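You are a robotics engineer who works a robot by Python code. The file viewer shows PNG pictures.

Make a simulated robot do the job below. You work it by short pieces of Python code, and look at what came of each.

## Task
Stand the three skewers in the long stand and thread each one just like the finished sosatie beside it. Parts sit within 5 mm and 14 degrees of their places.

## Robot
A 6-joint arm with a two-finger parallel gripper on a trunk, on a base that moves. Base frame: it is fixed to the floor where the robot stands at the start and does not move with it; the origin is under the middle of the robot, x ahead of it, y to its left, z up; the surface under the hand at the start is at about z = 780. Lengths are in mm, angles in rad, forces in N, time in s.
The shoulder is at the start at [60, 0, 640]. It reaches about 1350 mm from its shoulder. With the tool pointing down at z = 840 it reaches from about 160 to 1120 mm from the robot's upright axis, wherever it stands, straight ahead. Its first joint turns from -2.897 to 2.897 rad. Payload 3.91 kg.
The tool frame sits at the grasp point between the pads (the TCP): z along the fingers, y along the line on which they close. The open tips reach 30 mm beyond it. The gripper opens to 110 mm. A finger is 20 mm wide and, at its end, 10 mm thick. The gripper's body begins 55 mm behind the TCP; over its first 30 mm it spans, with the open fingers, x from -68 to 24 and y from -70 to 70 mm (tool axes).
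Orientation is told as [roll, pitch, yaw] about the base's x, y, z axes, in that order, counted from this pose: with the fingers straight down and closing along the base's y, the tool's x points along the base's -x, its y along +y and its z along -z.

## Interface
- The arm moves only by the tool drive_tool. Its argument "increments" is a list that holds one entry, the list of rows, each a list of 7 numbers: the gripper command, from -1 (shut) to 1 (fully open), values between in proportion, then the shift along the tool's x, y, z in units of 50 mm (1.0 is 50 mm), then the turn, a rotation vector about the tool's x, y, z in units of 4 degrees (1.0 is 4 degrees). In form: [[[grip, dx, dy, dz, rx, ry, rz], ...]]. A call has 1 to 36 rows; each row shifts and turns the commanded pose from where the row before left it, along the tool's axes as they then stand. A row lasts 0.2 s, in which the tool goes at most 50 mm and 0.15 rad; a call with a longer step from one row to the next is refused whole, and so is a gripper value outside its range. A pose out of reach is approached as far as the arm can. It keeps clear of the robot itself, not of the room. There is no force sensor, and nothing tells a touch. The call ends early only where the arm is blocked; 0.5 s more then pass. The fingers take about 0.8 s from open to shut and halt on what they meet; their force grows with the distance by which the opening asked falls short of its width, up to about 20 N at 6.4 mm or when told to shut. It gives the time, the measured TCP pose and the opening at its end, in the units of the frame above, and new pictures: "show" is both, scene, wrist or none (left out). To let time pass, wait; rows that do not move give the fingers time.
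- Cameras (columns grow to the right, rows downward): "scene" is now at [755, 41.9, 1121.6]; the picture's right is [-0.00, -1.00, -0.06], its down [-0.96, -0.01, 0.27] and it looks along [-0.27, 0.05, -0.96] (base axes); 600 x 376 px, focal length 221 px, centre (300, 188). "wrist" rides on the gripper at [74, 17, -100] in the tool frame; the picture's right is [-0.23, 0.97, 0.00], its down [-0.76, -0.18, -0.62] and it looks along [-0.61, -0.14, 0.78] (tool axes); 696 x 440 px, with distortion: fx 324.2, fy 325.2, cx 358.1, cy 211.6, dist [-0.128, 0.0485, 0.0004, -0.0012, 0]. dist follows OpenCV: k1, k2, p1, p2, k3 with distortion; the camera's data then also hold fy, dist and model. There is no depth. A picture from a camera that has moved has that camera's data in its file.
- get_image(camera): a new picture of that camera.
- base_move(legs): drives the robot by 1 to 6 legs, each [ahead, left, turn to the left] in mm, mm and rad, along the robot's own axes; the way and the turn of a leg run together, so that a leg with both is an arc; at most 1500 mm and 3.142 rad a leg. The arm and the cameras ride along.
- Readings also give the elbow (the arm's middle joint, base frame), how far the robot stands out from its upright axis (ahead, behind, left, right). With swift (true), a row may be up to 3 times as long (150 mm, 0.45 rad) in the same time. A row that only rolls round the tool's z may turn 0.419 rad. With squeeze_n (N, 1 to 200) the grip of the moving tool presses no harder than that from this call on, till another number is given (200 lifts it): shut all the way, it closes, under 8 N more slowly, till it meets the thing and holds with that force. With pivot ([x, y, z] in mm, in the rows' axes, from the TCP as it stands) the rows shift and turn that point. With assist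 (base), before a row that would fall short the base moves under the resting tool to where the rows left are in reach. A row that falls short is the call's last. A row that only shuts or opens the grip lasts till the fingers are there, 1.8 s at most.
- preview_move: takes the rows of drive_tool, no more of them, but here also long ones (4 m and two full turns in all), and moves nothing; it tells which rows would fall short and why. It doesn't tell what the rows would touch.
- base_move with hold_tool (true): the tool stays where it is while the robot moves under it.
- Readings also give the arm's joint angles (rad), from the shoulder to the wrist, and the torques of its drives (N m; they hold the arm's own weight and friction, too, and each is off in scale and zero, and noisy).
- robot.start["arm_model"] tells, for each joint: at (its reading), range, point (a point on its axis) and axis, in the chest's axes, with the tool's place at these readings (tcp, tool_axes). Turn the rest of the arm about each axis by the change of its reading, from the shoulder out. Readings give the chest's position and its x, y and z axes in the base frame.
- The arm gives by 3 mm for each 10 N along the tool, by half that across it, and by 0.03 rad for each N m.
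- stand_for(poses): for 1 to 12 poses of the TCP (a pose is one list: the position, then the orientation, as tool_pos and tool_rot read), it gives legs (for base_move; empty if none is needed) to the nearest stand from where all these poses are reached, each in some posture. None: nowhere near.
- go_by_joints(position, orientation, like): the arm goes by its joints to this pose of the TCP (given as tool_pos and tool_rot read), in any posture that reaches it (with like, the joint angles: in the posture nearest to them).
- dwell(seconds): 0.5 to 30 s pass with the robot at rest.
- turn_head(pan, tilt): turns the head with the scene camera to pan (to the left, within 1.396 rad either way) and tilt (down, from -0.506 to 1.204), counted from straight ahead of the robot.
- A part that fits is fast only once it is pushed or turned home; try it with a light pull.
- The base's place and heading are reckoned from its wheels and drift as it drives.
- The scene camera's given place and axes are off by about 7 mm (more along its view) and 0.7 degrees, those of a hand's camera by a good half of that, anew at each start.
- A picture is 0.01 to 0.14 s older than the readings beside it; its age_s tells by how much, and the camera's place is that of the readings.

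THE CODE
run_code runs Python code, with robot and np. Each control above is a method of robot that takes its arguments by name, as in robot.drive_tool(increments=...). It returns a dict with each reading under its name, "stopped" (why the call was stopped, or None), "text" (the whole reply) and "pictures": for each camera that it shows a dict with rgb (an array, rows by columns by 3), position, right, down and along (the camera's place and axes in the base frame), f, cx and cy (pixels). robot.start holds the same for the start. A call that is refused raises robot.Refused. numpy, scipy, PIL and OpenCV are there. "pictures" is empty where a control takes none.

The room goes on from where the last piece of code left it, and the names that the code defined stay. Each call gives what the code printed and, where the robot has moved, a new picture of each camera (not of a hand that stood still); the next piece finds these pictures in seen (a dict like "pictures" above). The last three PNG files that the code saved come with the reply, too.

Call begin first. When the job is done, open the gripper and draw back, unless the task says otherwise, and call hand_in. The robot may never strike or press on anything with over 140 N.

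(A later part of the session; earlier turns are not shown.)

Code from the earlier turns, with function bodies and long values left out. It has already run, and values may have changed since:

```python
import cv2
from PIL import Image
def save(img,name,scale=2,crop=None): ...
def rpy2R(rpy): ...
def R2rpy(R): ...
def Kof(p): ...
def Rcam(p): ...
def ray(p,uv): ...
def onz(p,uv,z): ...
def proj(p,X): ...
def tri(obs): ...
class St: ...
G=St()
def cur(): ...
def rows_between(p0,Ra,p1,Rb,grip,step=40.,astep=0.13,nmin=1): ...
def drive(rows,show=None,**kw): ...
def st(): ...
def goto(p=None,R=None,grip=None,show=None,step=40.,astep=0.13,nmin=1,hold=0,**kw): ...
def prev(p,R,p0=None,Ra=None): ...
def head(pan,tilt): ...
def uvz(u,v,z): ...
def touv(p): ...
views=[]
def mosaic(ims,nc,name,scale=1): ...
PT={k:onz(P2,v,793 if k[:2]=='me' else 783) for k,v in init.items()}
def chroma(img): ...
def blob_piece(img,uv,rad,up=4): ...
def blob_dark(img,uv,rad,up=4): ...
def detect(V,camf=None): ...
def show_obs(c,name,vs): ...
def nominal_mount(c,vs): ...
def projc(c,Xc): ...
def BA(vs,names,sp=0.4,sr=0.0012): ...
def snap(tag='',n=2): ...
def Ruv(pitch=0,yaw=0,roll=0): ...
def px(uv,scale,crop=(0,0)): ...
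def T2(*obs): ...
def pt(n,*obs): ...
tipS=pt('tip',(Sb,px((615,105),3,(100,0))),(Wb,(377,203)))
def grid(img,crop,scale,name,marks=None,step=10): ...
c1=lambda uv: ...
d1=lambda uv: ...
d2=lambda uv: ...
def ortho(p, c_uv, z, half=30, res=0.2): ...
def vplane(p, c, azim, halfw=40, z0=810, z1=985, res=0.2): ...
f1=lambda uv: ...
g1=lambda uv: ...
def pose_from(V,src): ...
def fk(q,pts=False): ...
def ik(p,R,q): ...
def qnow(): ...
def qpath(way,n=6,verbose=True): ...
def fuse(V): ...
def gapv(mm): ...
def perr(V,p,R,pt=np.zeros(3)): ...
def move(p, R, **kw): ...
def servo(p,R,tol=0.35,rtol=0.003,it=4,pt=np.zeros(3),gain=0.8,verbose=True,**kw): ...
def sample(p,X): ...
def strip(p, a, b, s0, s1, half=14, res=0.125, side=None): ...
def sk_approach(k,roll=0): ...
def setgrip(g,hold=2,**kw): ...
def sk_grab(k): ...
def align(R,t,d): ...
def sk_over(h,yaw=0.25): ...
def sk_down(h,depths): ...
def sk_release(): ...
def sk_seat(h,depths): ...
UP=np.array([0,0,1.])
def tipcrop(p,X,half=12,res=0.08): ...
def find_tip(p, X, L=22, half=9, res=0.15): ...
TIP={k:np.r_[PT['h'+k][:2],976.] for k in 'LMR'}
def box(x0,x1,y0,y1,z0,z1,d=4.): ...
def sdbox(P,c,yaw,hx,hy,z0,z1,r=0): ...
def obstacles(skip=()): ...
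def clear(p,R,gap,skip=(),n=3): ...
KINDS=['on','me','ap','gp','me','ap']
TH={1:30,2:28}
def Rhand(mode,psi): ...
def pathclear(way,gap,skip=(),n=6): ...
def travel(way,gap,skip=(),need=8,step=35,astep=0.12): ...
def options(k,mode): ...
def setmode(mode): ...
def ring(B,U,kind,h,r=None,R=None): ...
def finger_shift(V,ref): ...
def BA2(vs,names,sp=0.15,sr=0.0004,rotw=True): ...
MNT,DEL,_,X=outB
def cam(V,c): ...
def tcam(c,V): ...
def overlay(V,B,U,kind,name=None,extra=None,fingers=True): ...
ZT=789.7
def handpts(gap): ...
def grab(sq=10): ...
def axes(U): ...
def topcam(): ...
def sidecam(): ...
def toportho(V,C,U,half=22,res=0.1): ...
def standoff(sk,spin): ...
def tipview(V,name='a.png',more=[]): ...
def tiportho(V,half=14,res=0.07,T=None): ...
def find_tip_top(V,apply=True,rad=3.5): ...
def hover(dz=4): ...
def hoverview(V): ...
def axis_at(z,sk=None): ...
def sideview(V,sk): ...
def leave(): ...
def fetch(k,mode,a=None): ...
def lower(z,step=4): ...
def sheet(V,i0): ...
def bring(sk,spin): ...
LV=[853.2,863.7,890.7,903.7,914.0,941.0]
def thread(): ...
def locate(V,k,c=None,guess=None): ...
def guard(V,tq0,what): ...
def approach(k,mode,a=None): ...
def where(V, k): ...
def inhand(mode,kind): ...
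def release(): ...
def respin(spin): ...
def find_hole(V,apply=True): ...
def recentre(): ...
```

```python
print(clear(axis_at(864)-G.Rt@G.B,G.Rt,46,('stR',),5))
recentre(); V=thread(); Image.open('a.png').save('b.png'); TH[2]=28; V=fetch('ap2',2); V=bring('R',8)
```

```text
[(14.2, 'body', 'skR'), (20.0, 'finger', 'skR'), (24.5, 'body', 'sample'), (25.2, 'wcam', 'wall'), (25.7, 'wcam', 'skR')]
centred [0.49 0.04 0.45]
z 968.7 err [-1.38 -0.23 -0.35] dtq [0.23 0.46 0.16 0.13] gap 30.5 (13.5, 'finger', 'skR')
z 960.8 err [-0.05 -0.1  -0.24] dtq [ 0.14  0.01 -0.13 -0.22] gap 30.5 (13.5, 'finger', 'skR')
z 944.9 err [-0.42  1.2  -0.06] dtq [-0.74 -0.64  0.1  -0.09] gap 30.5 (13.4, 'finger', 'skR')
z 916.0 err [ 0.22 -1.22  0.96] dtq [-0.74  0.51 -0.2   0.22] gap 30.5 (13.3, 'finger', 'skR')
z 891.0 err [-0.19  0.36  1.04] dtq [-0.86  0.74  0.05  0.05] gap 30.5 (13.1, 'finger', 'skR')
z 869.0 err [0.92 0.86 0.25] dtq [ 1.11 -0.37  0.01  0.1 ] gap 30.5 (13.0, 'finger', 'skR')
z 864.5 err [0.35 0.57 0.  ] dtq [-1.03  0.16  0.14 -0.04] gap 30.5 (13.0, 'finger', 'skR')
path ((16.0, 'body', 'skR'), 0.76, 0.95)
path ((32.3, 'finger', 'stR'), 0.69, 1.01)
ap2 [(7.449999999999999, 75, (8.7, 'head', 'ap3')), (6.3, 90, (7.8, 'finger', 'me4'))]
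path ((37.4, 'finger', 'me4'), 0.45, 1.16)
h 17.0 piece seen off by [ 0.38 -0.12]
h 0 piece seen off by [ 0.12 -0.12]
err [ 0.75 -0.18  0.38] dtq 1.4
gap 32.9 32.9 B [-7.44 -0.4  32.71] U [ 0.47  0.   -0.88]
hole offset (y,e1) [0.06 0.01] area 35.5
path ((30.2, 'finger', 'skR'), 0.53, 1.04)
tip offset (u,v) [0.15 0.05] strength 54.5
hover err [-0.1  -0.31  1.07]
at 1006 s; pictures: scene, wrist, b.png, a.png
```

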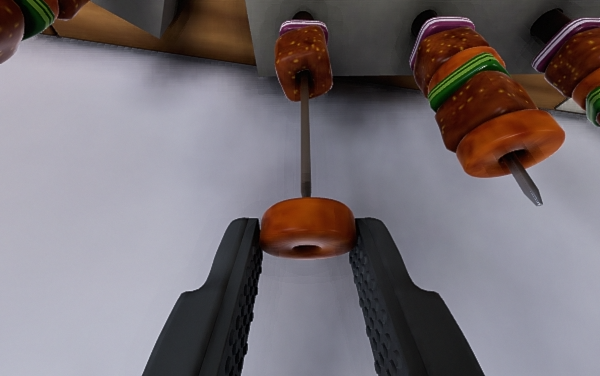

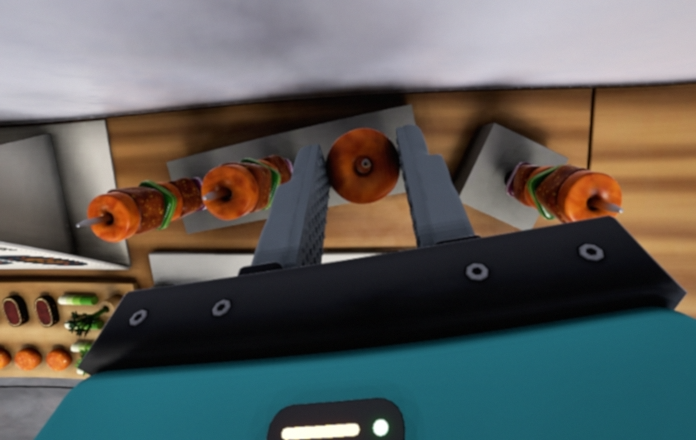

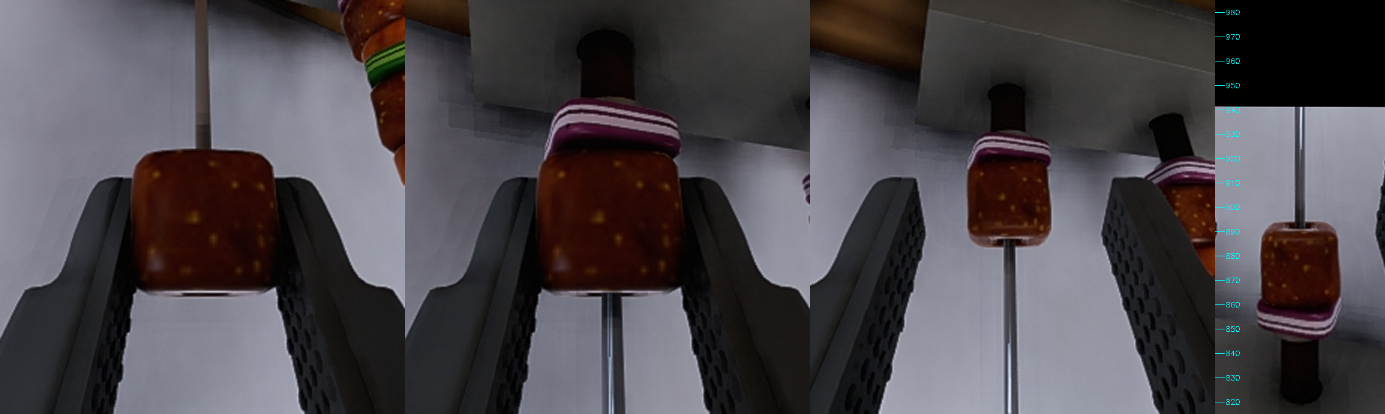

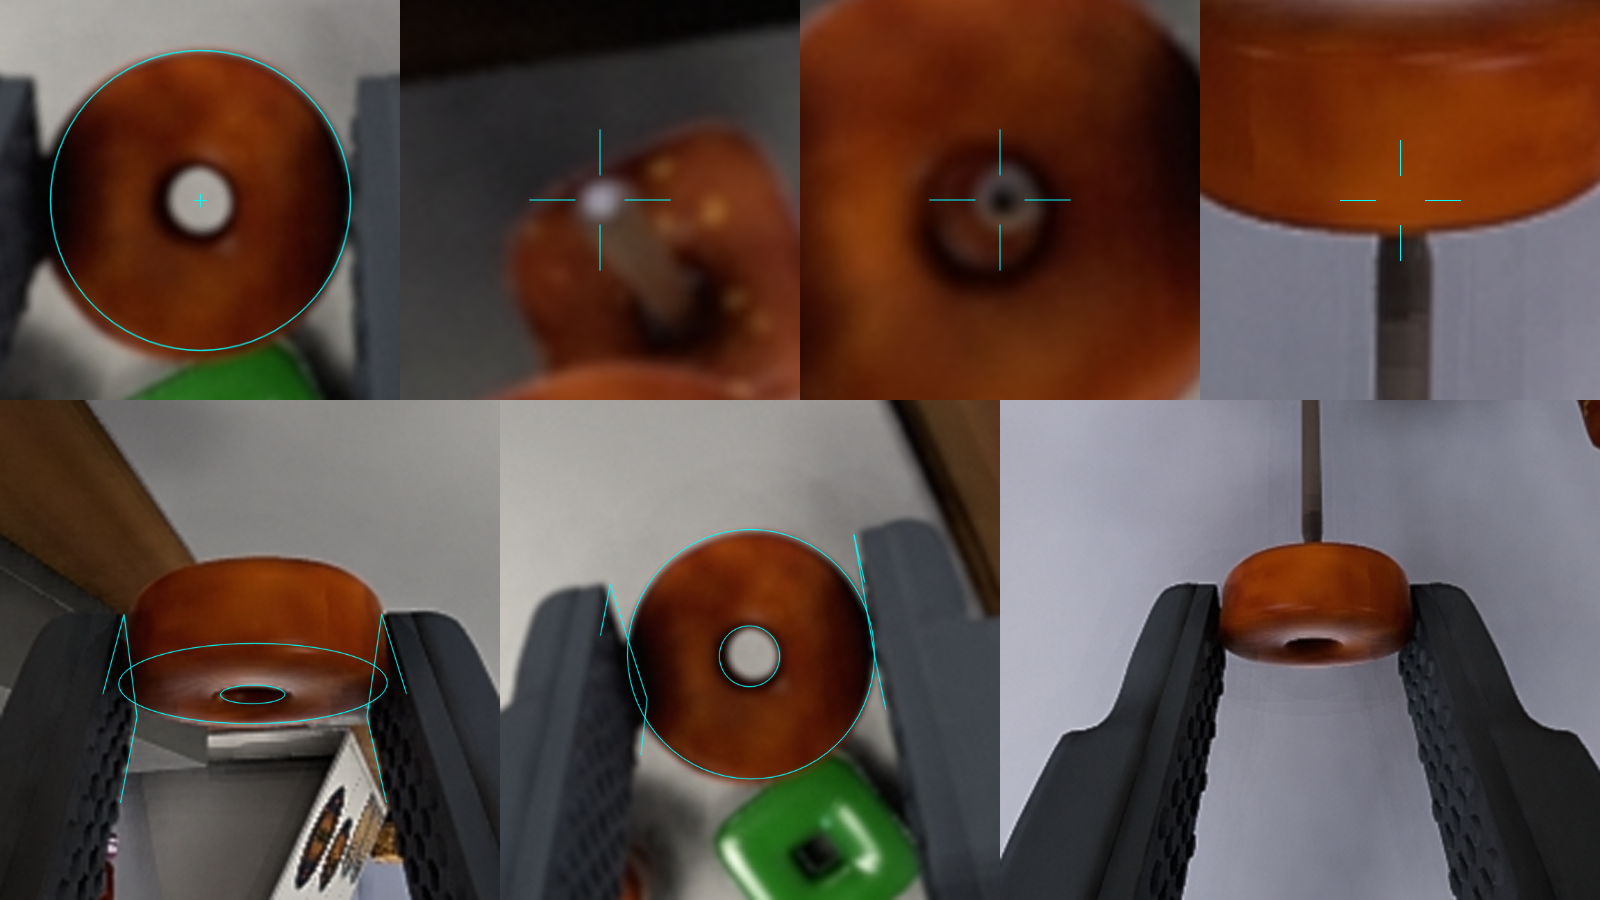

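```python
recentre(); V=thread(); TH[1]=34
print(options('gp1',1)); B,_=inhand(1,'gp'); R=Rhand(1,np.radians(10)); print(clear(np.r_[PT['gp1'][:2],ZT]-R@B,R,40.5,('gp1',),5))
```

```text
centred [-0.1  -0.31  1.07]
z 967.5 err [-0.24 -0.87 -1.52] dtq [-0.19 -0.66 -0.18  0.04] gap 32.9 (13.5, 'finger', 'skR')
z 960.8 err [ 0.46  0.07 -0.21] dtq [-0.84  0.39  0.13 -0.02] gap 32.9 (13.5, 'finger', 'skR')
z 944.2 err [-0.08 -0.61 -0.81] dtq [-0.03  0.67 -0.08 -0.07] gap 32.9 (13.4, 'finger', 'skR')
z 914.4 err [ 0.02 -0.16 -0.62] dtq [-0.26 -0.18  0.09  0.02] gap 32.9 (13.3, 'finger', 'skR')
z 894.7 err [ 0.67  0.2  -1.02] dtq [ 1.8  -0.32  0.01  0.07] gap 32.9 (13.2, 'finger', 'skR')
z 891.6 err [ 0.19  0.09 -1.11] dtq [-1.   -0.67 -0.15 -0.06] gap 32.9 (13.1, 'finger', 'skR')
path ((16.1, 'body', 'skR'), 0.62, 0.88)
[(4.033333333333333, 10, (4.2, 'finger', 'ap3')), (-1.8666666666666667, 100, (-0.2, 'finger', 'me4')), (-5.933333333333333, -80, (-4.6, 'finger', 'me4'))]
[(4.2, 'finger', 'ap3'), (5.1, 'finger', 'me4'), (36.5, 'body', 'me4'), (59.0, 'wcam', 'tray'), (61.3, 'wcam', 'me4')]
at 1020 s; pictures: scene, wrist, a.png
```

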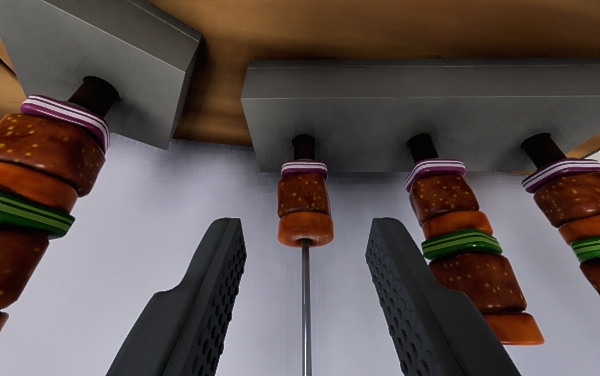

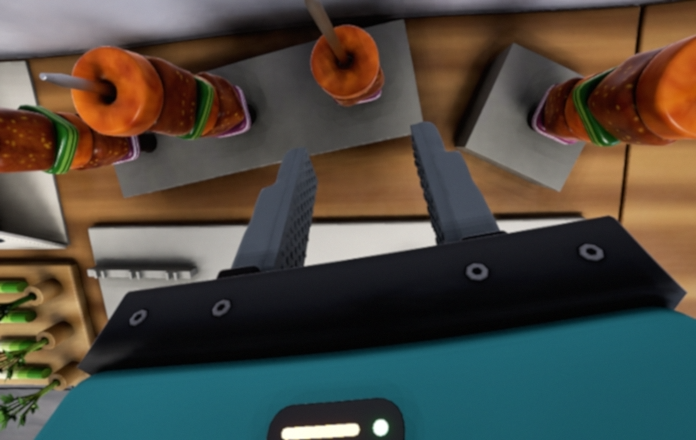

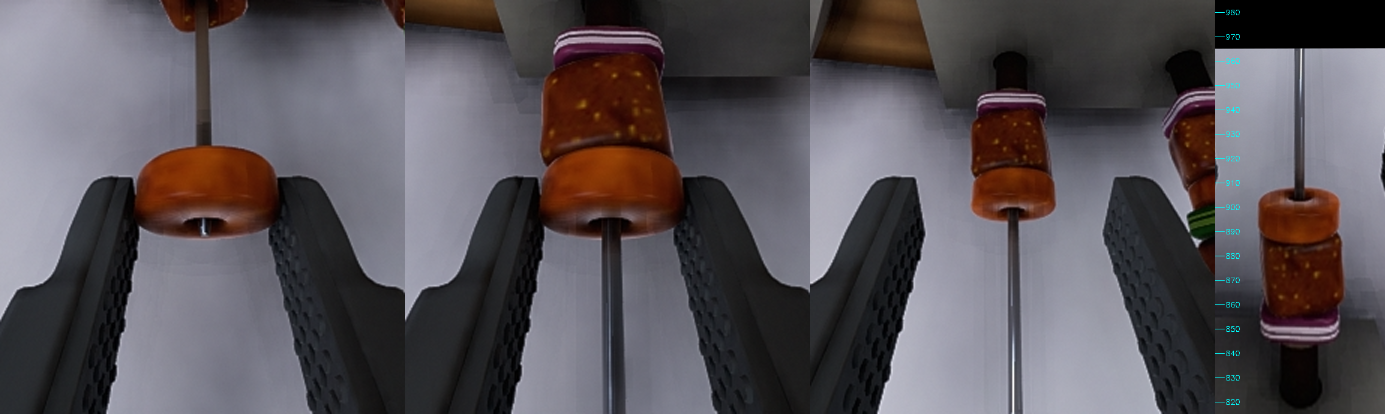

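```python
V=fetch('gp1',1); V=bring('R',-24); print(clear(axis_at(904)-G.Rt@G.B,G.Rt,46,('stR',),5))
```

```text
path ((37.5, 'finger', 'stR'), 0.64, 0.92)
path ((85.4, 'finger', 'sample'), 0.55, 0.96)
gp1 [(4.033333333333333, 10, (4.2, 'finger', 'ap3')), (-1.8666666666666667, 100, (-0.2, 'finger', 'me4'))]
path ((34.2, 'finger', 'me4'), 0.48, 0.81)
h 14.0 piece seen off by [-0.12 -0.12]
h 0 piece seen off by [ 0.12 -0.38]
err [-0.13 -0.21 -0.46] dtq 1.0
gap 31.7 31.7 B [ 8.07 -0.4  31.73] U [-0.56  0.   -0.83]
hole offset (y,e1) [-0.06  0.22] area 39.0
path ((31.0, 'finger', 'skR'), 0.49, 0.82)
tip offset (u,v) [-0.25 -0.45] strength 74.7
hover err [ 0.06 -0.07 -0.27]
[(14.2, 'body', 'stM'), (14.9, 'body', 'skM'), (16.8, 'head', 'skR'), (17.0, 'finger', 'stM'), (18.0, 'head', 'wall')]
at 1055 s; pictures: scene, wrist, a.png
```

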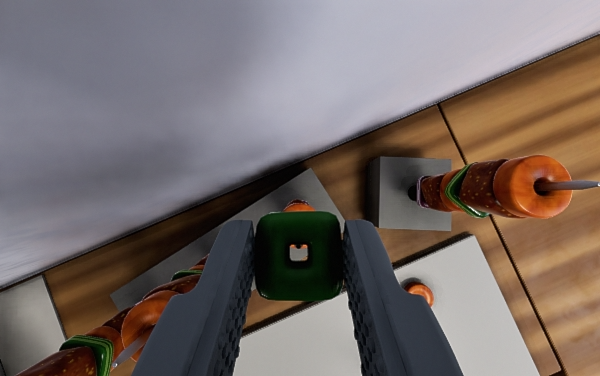

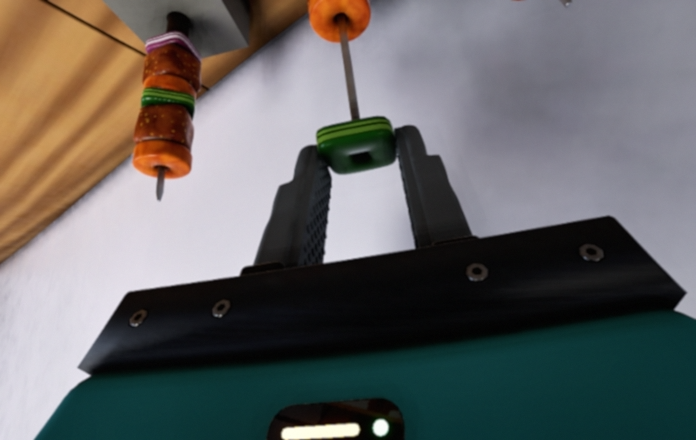

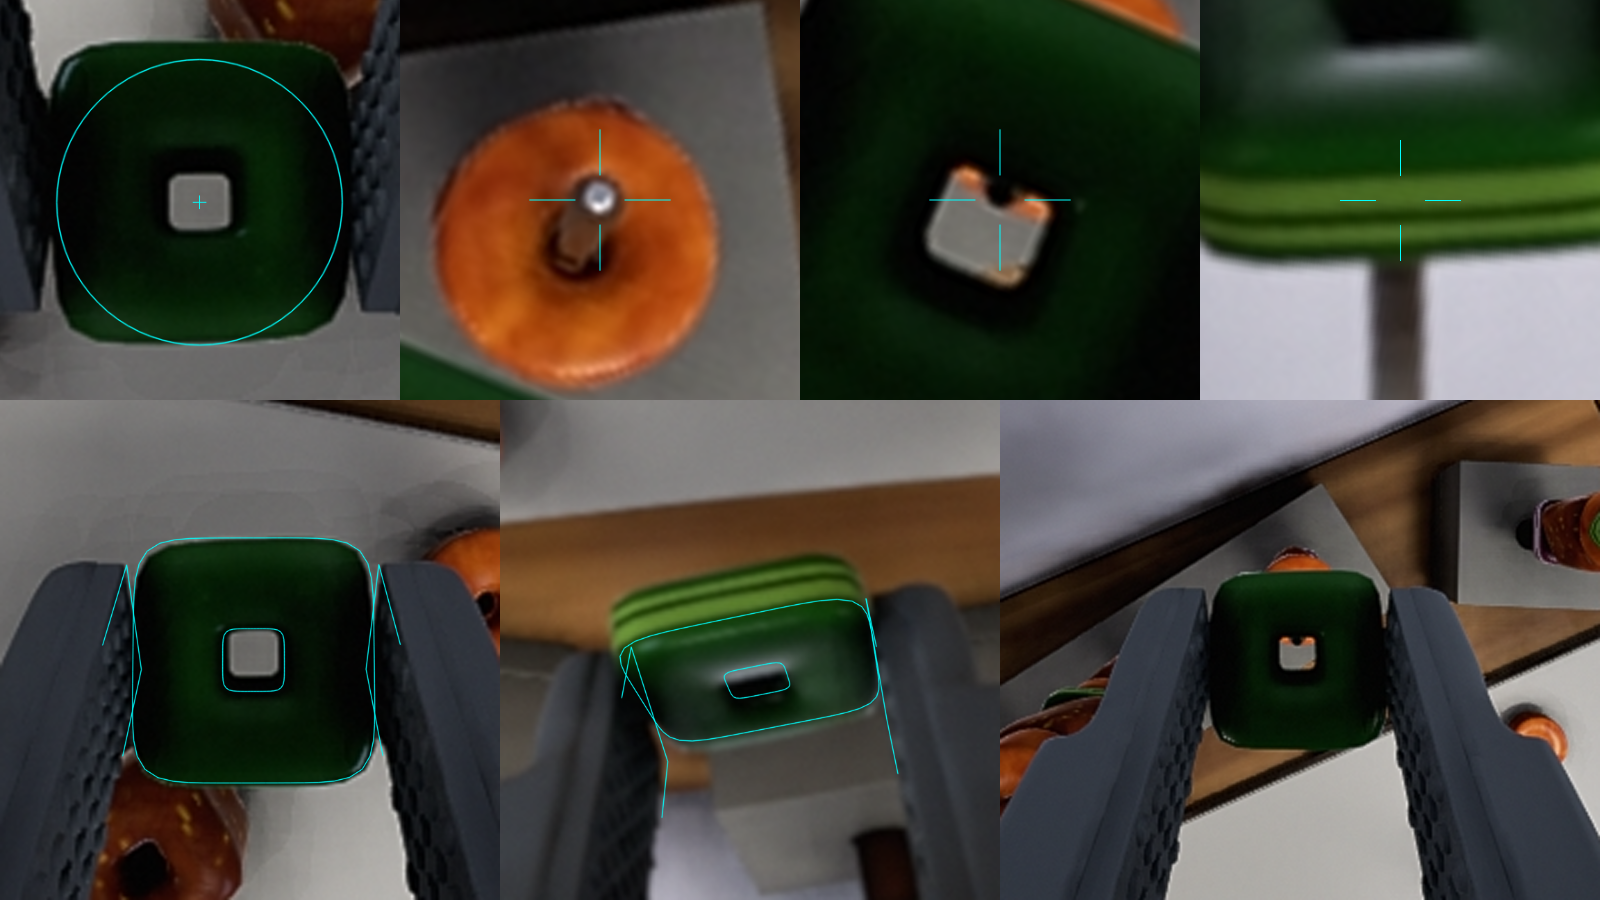

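```python
recentre(); V=thread(); Image.open('a.png').save('b.png'); V=fetch('me4',1); V=bring('R',-12)
```

```text
centred [ 0.06 -0.07 -0.27]
z 967.8 err [-0.6   0.54 -1.16] dtq [-1.85  0.27  0.15  0.  ] gap 31.7 (13.5, 'finger', 'skR')
z 959.8 err [-0.34  0.88 -1.16] dtq [ 0.02 -0.01 -0.08 -0.02] gap 31.7 (13.5, 'finger', 'skR')
z 943.9 err [-1.89  0.14 -1.06] dtq [ 1.6  -0.37  0.04  0.13] gap 31.7 (13.5, 'finger', 'skR')
z 914.6 err [-0.16 -0.43 -0.36] dtq [-1.13  0.07 -0.09 -0.13] gap 31.7 (13.5, 'finger', 'skR')
z 908.8 err [0.21 0.73 0.14] dtq [-0.81  0.38  0.14 -0.06] gap 31.7 (13.5, 'finger', 'skR')
z 904.0 err [ 1.09  0.58 -0.52] dtq [-0.61  1.08 -0.15  0.02] gap 31.7 (13.5, 'finger', 'skR')
path ((14.8, 'body', 'skM'), 0.69, 0.67)
path ((42.9, 'finger', 'stM'), 0.58, 0.72)
me4 [(8.283333333333333, -43, (56.4, 'finger', 'ap3')), (8.216666666666667, 47, (36.5, 'finger', 'ap3'))]
path ((26.1, 'finger', 'me4'), 0.35, 0.58)
h 31.0 piece seen off by [0.62 0.12]
h 0 piece seen off by [ 0.38 -0.12]
err [-0.02  0.92 -0.33] dtq 0.4
gap 30.8 30.8 B [ 8.89 -0.4  32.91] U [-0.56  0.   -0.83]
hole offset (y,e1) [-0.03 -0.09] area 6.2
path ((31.9, 'finger', 'skR'), 0.37, 0.6)
tip offset (u,v) [ 0.45 -0.05] strength 60.9
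hover err [-0.01 -0.09 -0.46]
at 1094 s; pictures: scene, wrist, b.png, a.png
```

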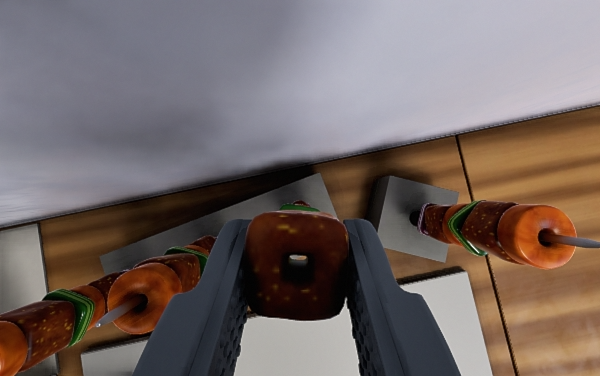

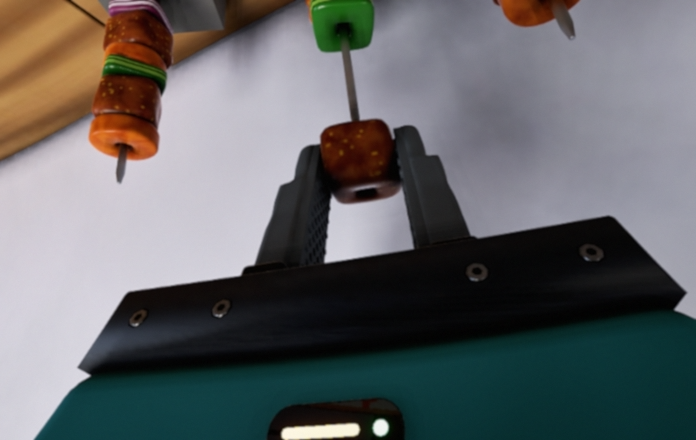

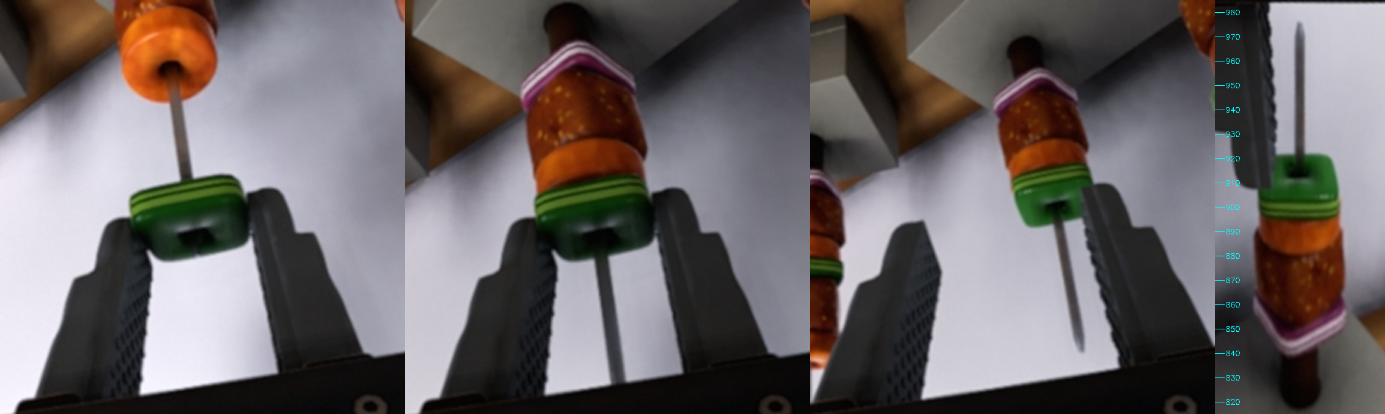

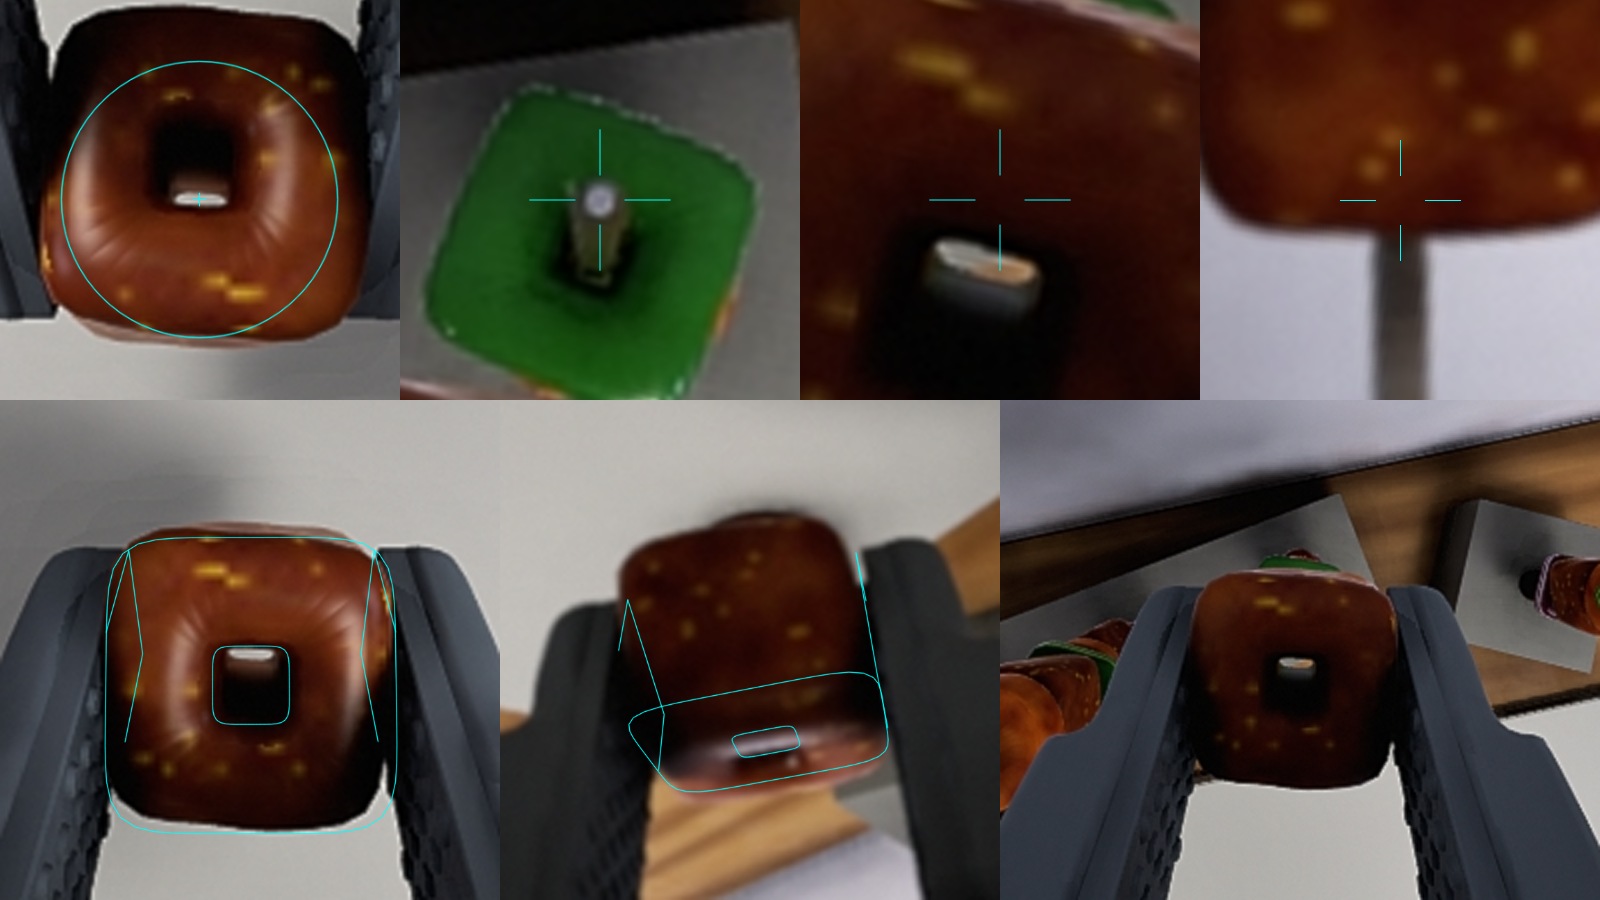

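```python
recentre(); V=thread(); Image.open('a.png').save('b.png'); V=fetch('ap3',1); V=bring('R',3)
```

```text
centred [-0.01 -0.09 -0.46]
z 967.8 err [ 0.7  -0.17 -1.15] dtq [-0.26 -0.07 -0.24 -0.14] gap 30.8 (13.5, 'finger', 'skR')
z 959.3 err [ 0.92  0.31 -1.66] dtq [ 0.51 -0.69  0.22  0.26] gap 30.8 (13.5, 'finger', 'skR')
z 943.3 err [-0.57  0.1  -1.66] dtq [-0.22  0.08 -0.04 -0.16] gap 30.8 (13.4, 'finger', 'skR')
z 917.5 err [ 0.22 -0.83 -1.45] dtq [-0.19  0.5   0.05 -0.03] gap 30.8 (13.4, 'finger', 'skR')
z 915.6 err [ 0.24 -0.28 -0.36] dtq [0.97 0.09 0.04 0.06] gap 30.8 (13.4, 'finger', 'skR')
path ((20.3, 'finger', 'skR'), 0.72, 0.7)
path ((38.6, 'finger', 'stR'), 0.61, 0.76)
ap3 [(9.0, 0, (58.6, 'finger', 'small')), (8.75, 15, (53.5, 'finger', 'small'))]
path ((38.8, 'finger', 'ap3'), 0.52, 0.74)
h 17.0 piece seen off by [0.38 0.12]
h 0 piece seen off by [0.62 0.12]
err [ 0.38  0.46 -0.56] dtq 0.8
gap 33.0 33.0 B [ 7.63 -0.4  31.91] U [-0.56  0.   -0.83]
hole offset (y,e1) [-0.05  0.2 ] area 27.9
path ((31.1, 'finger', 'skR'), 0.53, 0.76)
tip offset (u,v) [ 0.05 -0.15] strength 71.7
hover err [ 0.24  0.45 -0.36]
at 1132 s; pictures: scene, wrist, b.png, a.png
```

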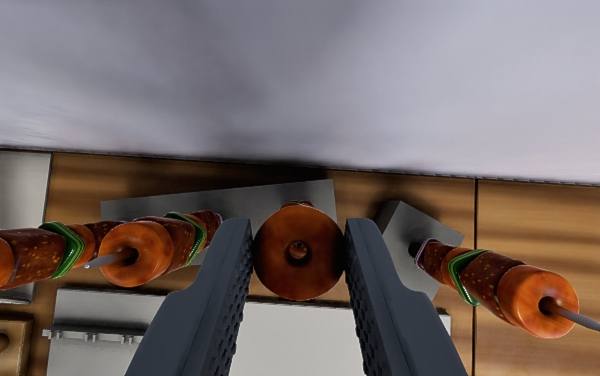

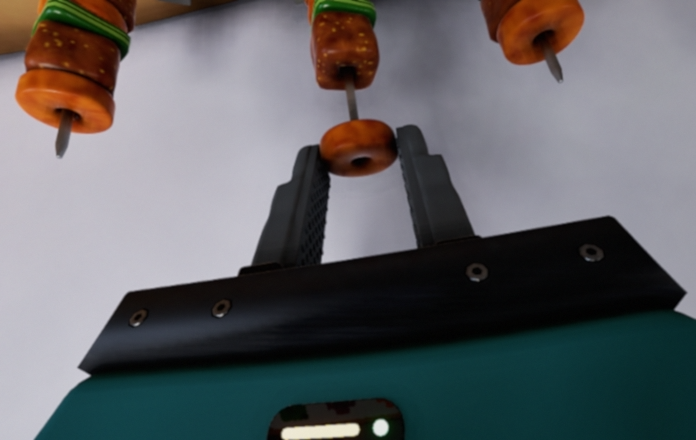

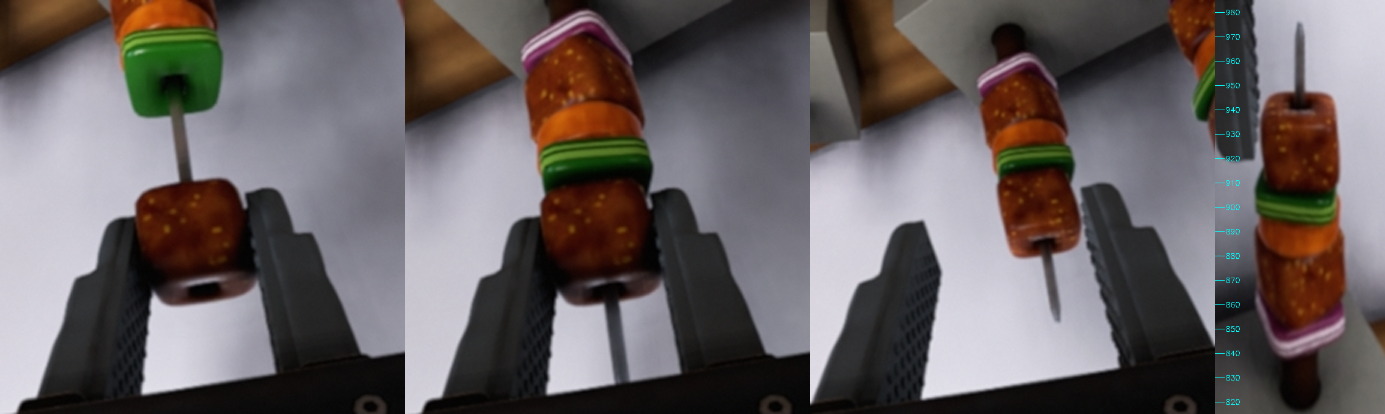

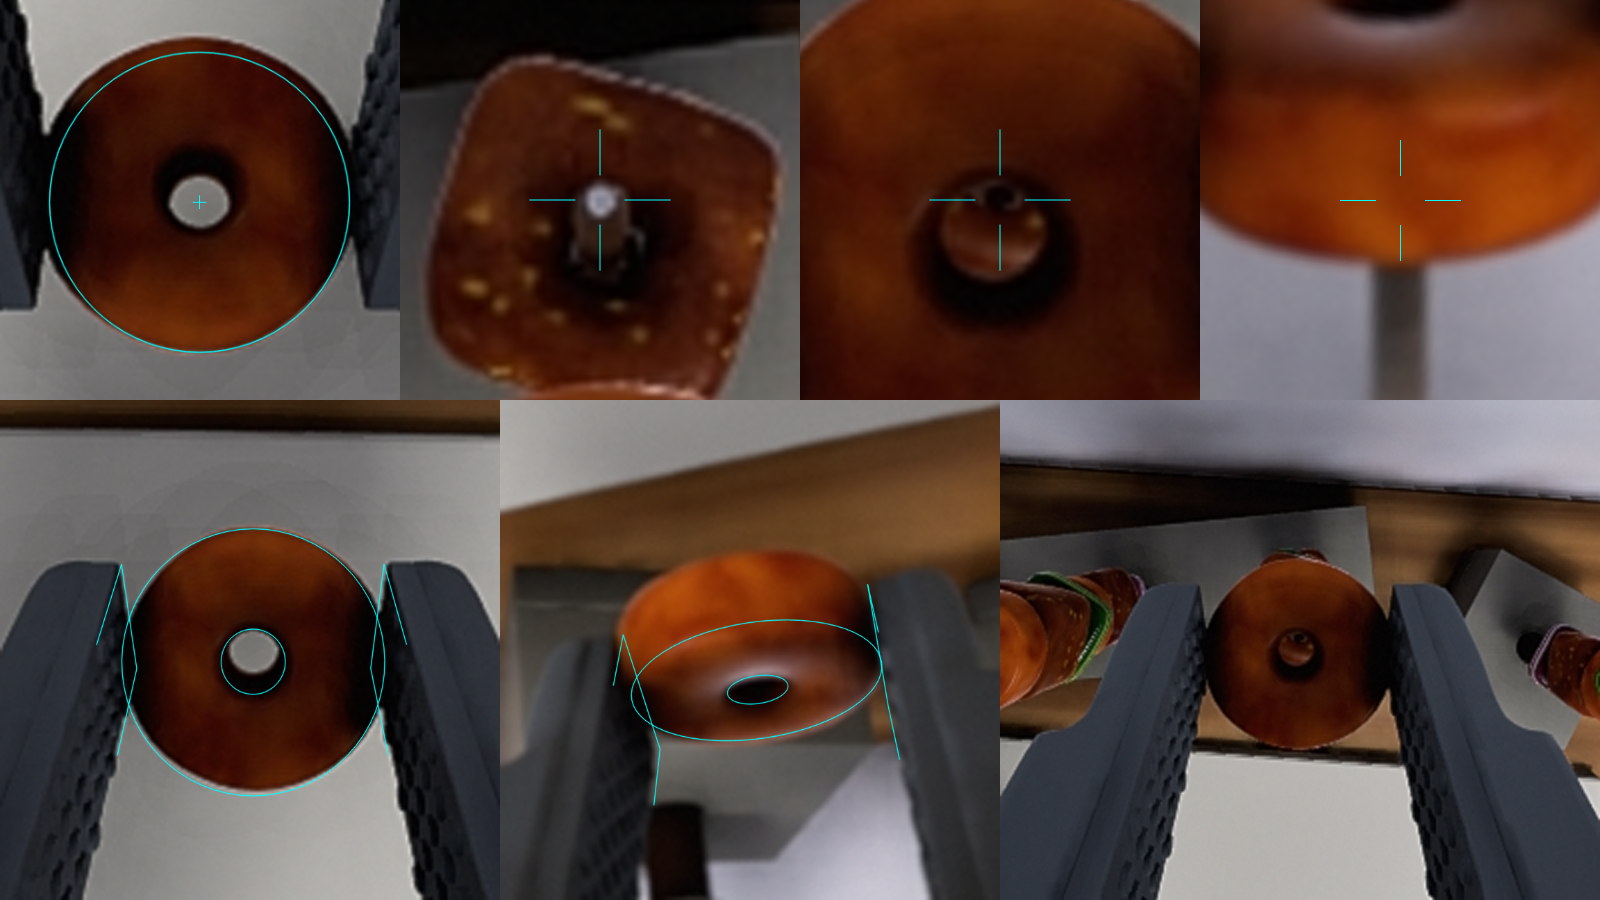

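```python
recentre(); V=thread(); leave()
G.grip=1.0; ims=[]; fin=[]
Rv_=Ruv(-1.1,0.15)
travel([(uvz(560,-300,960),Rv_)],110,need=15)
for name,X in (('sample',tipS+DEL),('R',TIP['R']),('M',TIP['M']),('L',TIP['L'])):
    t=touv(X); travel([(uvz(t[0]-115,t[1]-17,925),Rv_)],110,need=15); V=snap('final'); fin.append(V)
    for c in('wrist','scene'):
        p=cam(V,c); d=X-p['position']; im=vplane(p,X,np.arctan2(d[1],d[0]),24,815,985,0.22); cv2.putText(im,name,(70,18),0,0.6,(255,255,0),2); ims.append(im)
mosaic(ims[0::2]+ims[1::2],8,'a.png')
```

```text
centred [ 0.24  0.45 -0.36]
z 968.9 err [ 0.89 -0.35 -0.15] dtq [-0.53 -0.15 -0.22  0.18] gap 33.0 (13.5, 'finger', 'skR')
z 961.1 err [ 0.62 -0.23  0.05] dtq [ 0.58 -0.2  -0.02 -0.04] gap 33.0 (13.5, 'finger', 'skR')
z 945.1 err [ 1.27 -0.26 -0.95] dtq [-0.8   0.35  0.27 -0.07] gap 33.0 (13.5, 'finger', 'skR')
z 942.3 err [ 0.95 -0.23 -0.7 ] dtq [ 0.99 -0.59 -0.1  -0.01] gap 33.0 (13.5, 'finger', 'skR')
path ((20.4, 'finger', 'skR'), 0.78, 0.83)
path ((51.4, 'finger', 'stR'), 0.68, 0.9)
path ((81.9, 'finger', 'sample'), 0.38, 0.77)
path ((71.3, 'finger', 'sample'), 0.4, 0.83)
path ((35.5, 'finger', 'sample'), 0.41, 0.72)
path ((60.2, 'finger', 'sample'), 0.31, 0.6)
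path ((63.7, 'finger', 'stL'), 0.24, 0.44)
at 1152 s; pictures: scene, wrist, a.png
```

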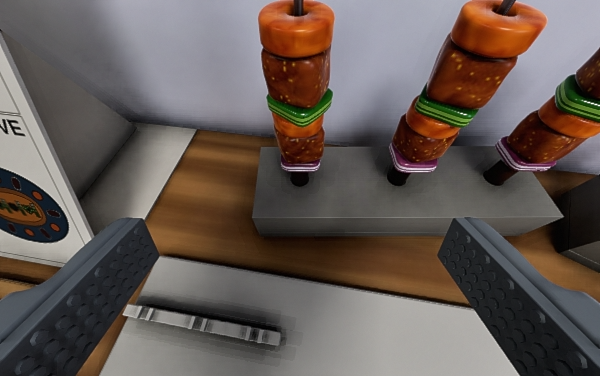

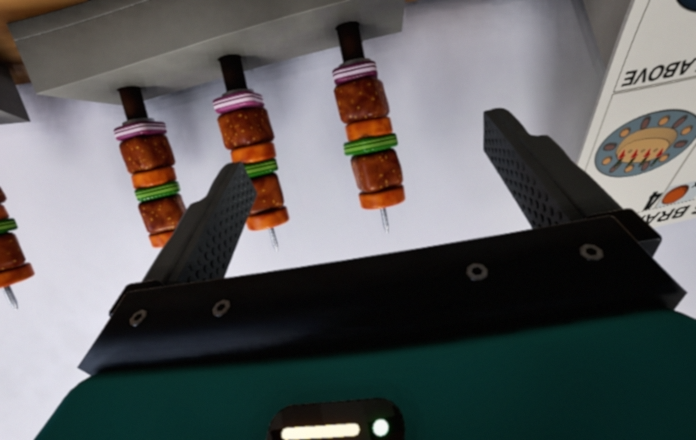

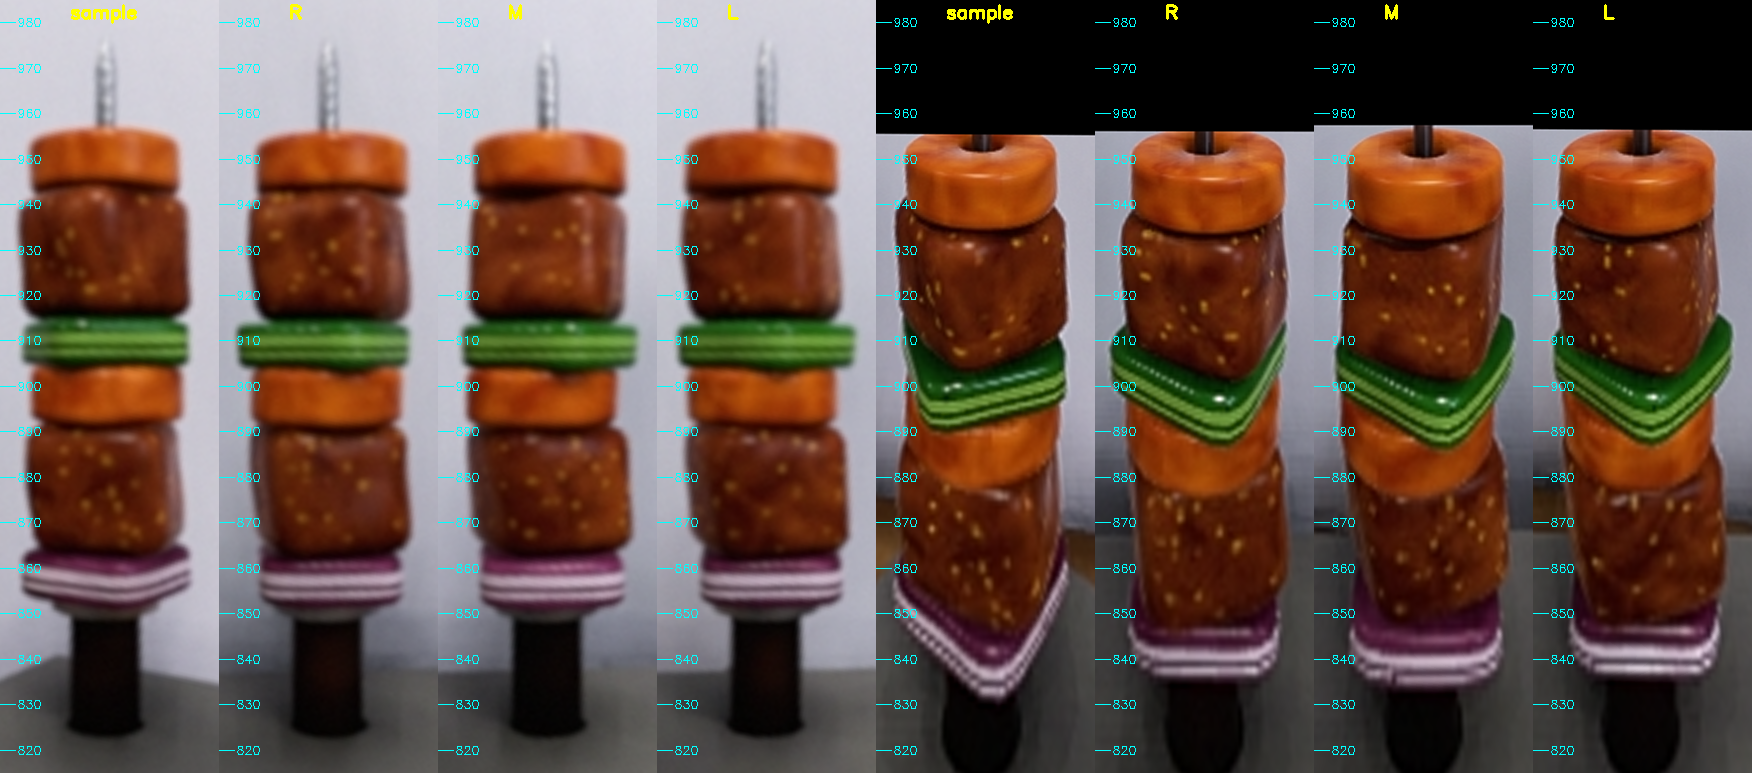

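```python
travel([(uvz(520,-200,1000),Rv_),(uvz(450,-220,1060),Ruv(-0.95,0.15))],110,need=15)
G.r=robot.dwell(seconds=3); V=snap('end'); st(); save(V['scene']['rgb'],'a.png',2.5)
```

```text
path ((79.4, 'finger', 'stM'), 0.25, 0.48)
t 1157.9 pos [499.0, -25.2, 1063.4] rot [0.009, -0.949, 0.536] gap 109.8 q [0.363, -0.482, 0.0, 2.143, 0.876, 0.986, -1.222] tq [-0.04, 1.22, -0.01, -19.67, 0.88, -0.41, -0.12]
at 1158 s; pictures: scene, wrist, a.png
```

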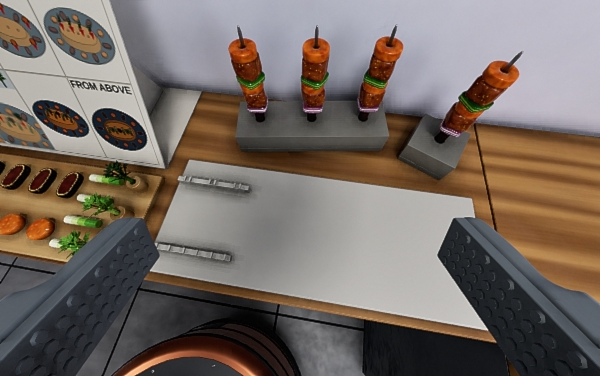

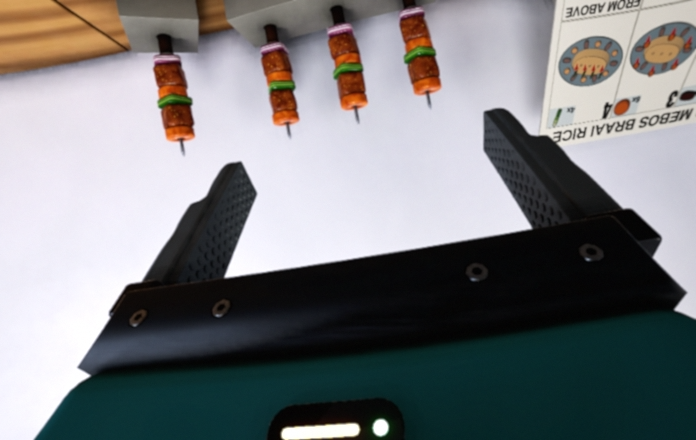

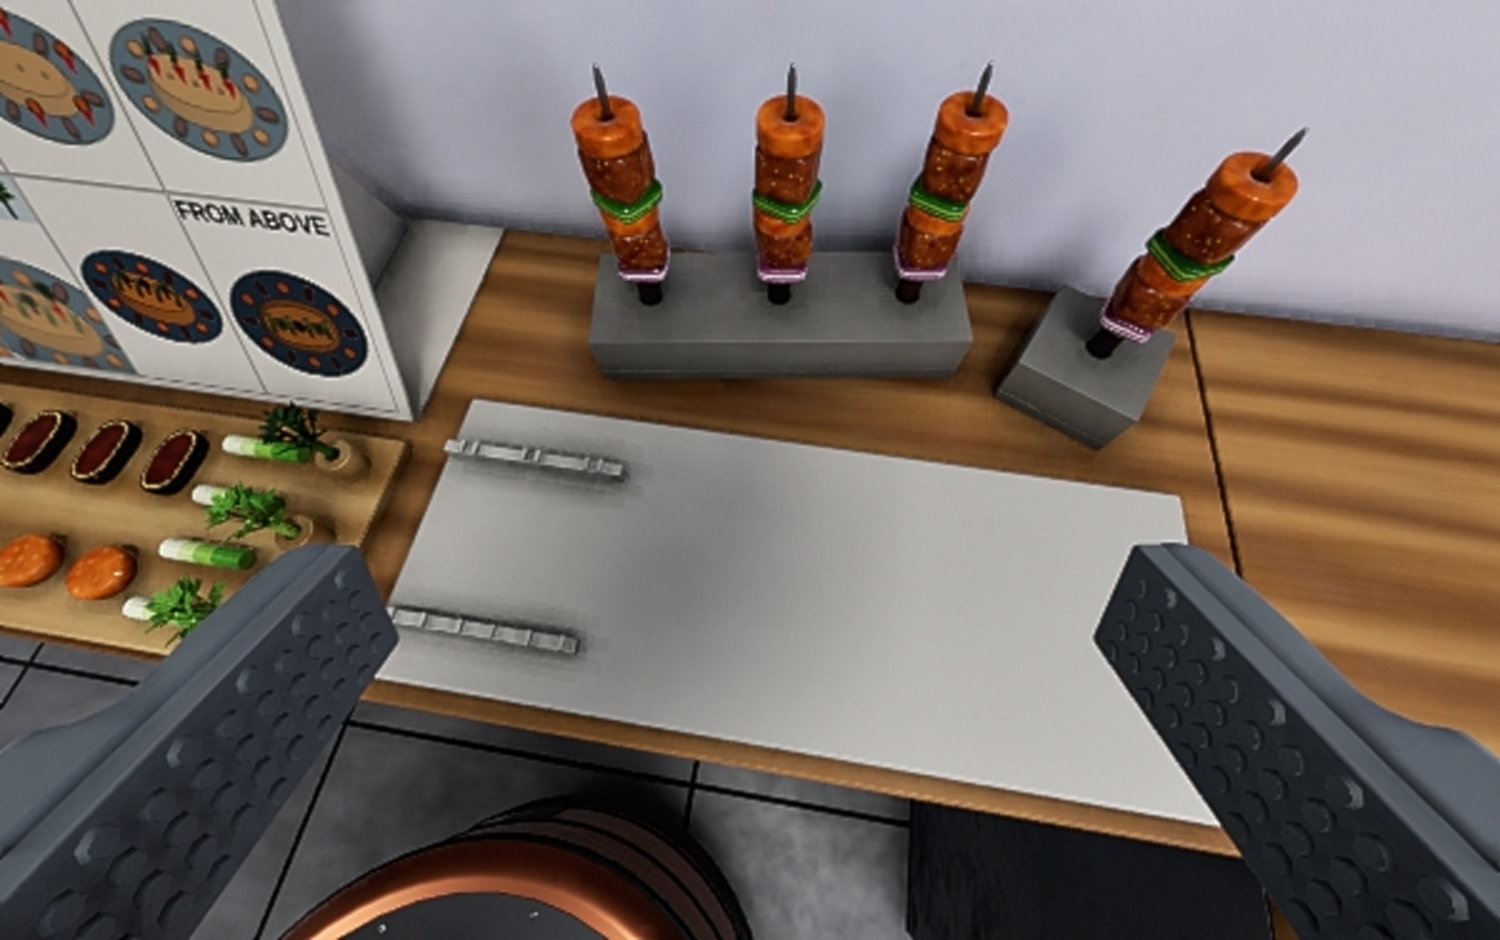

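Request:
hand_in()

```text
Handed in.
```

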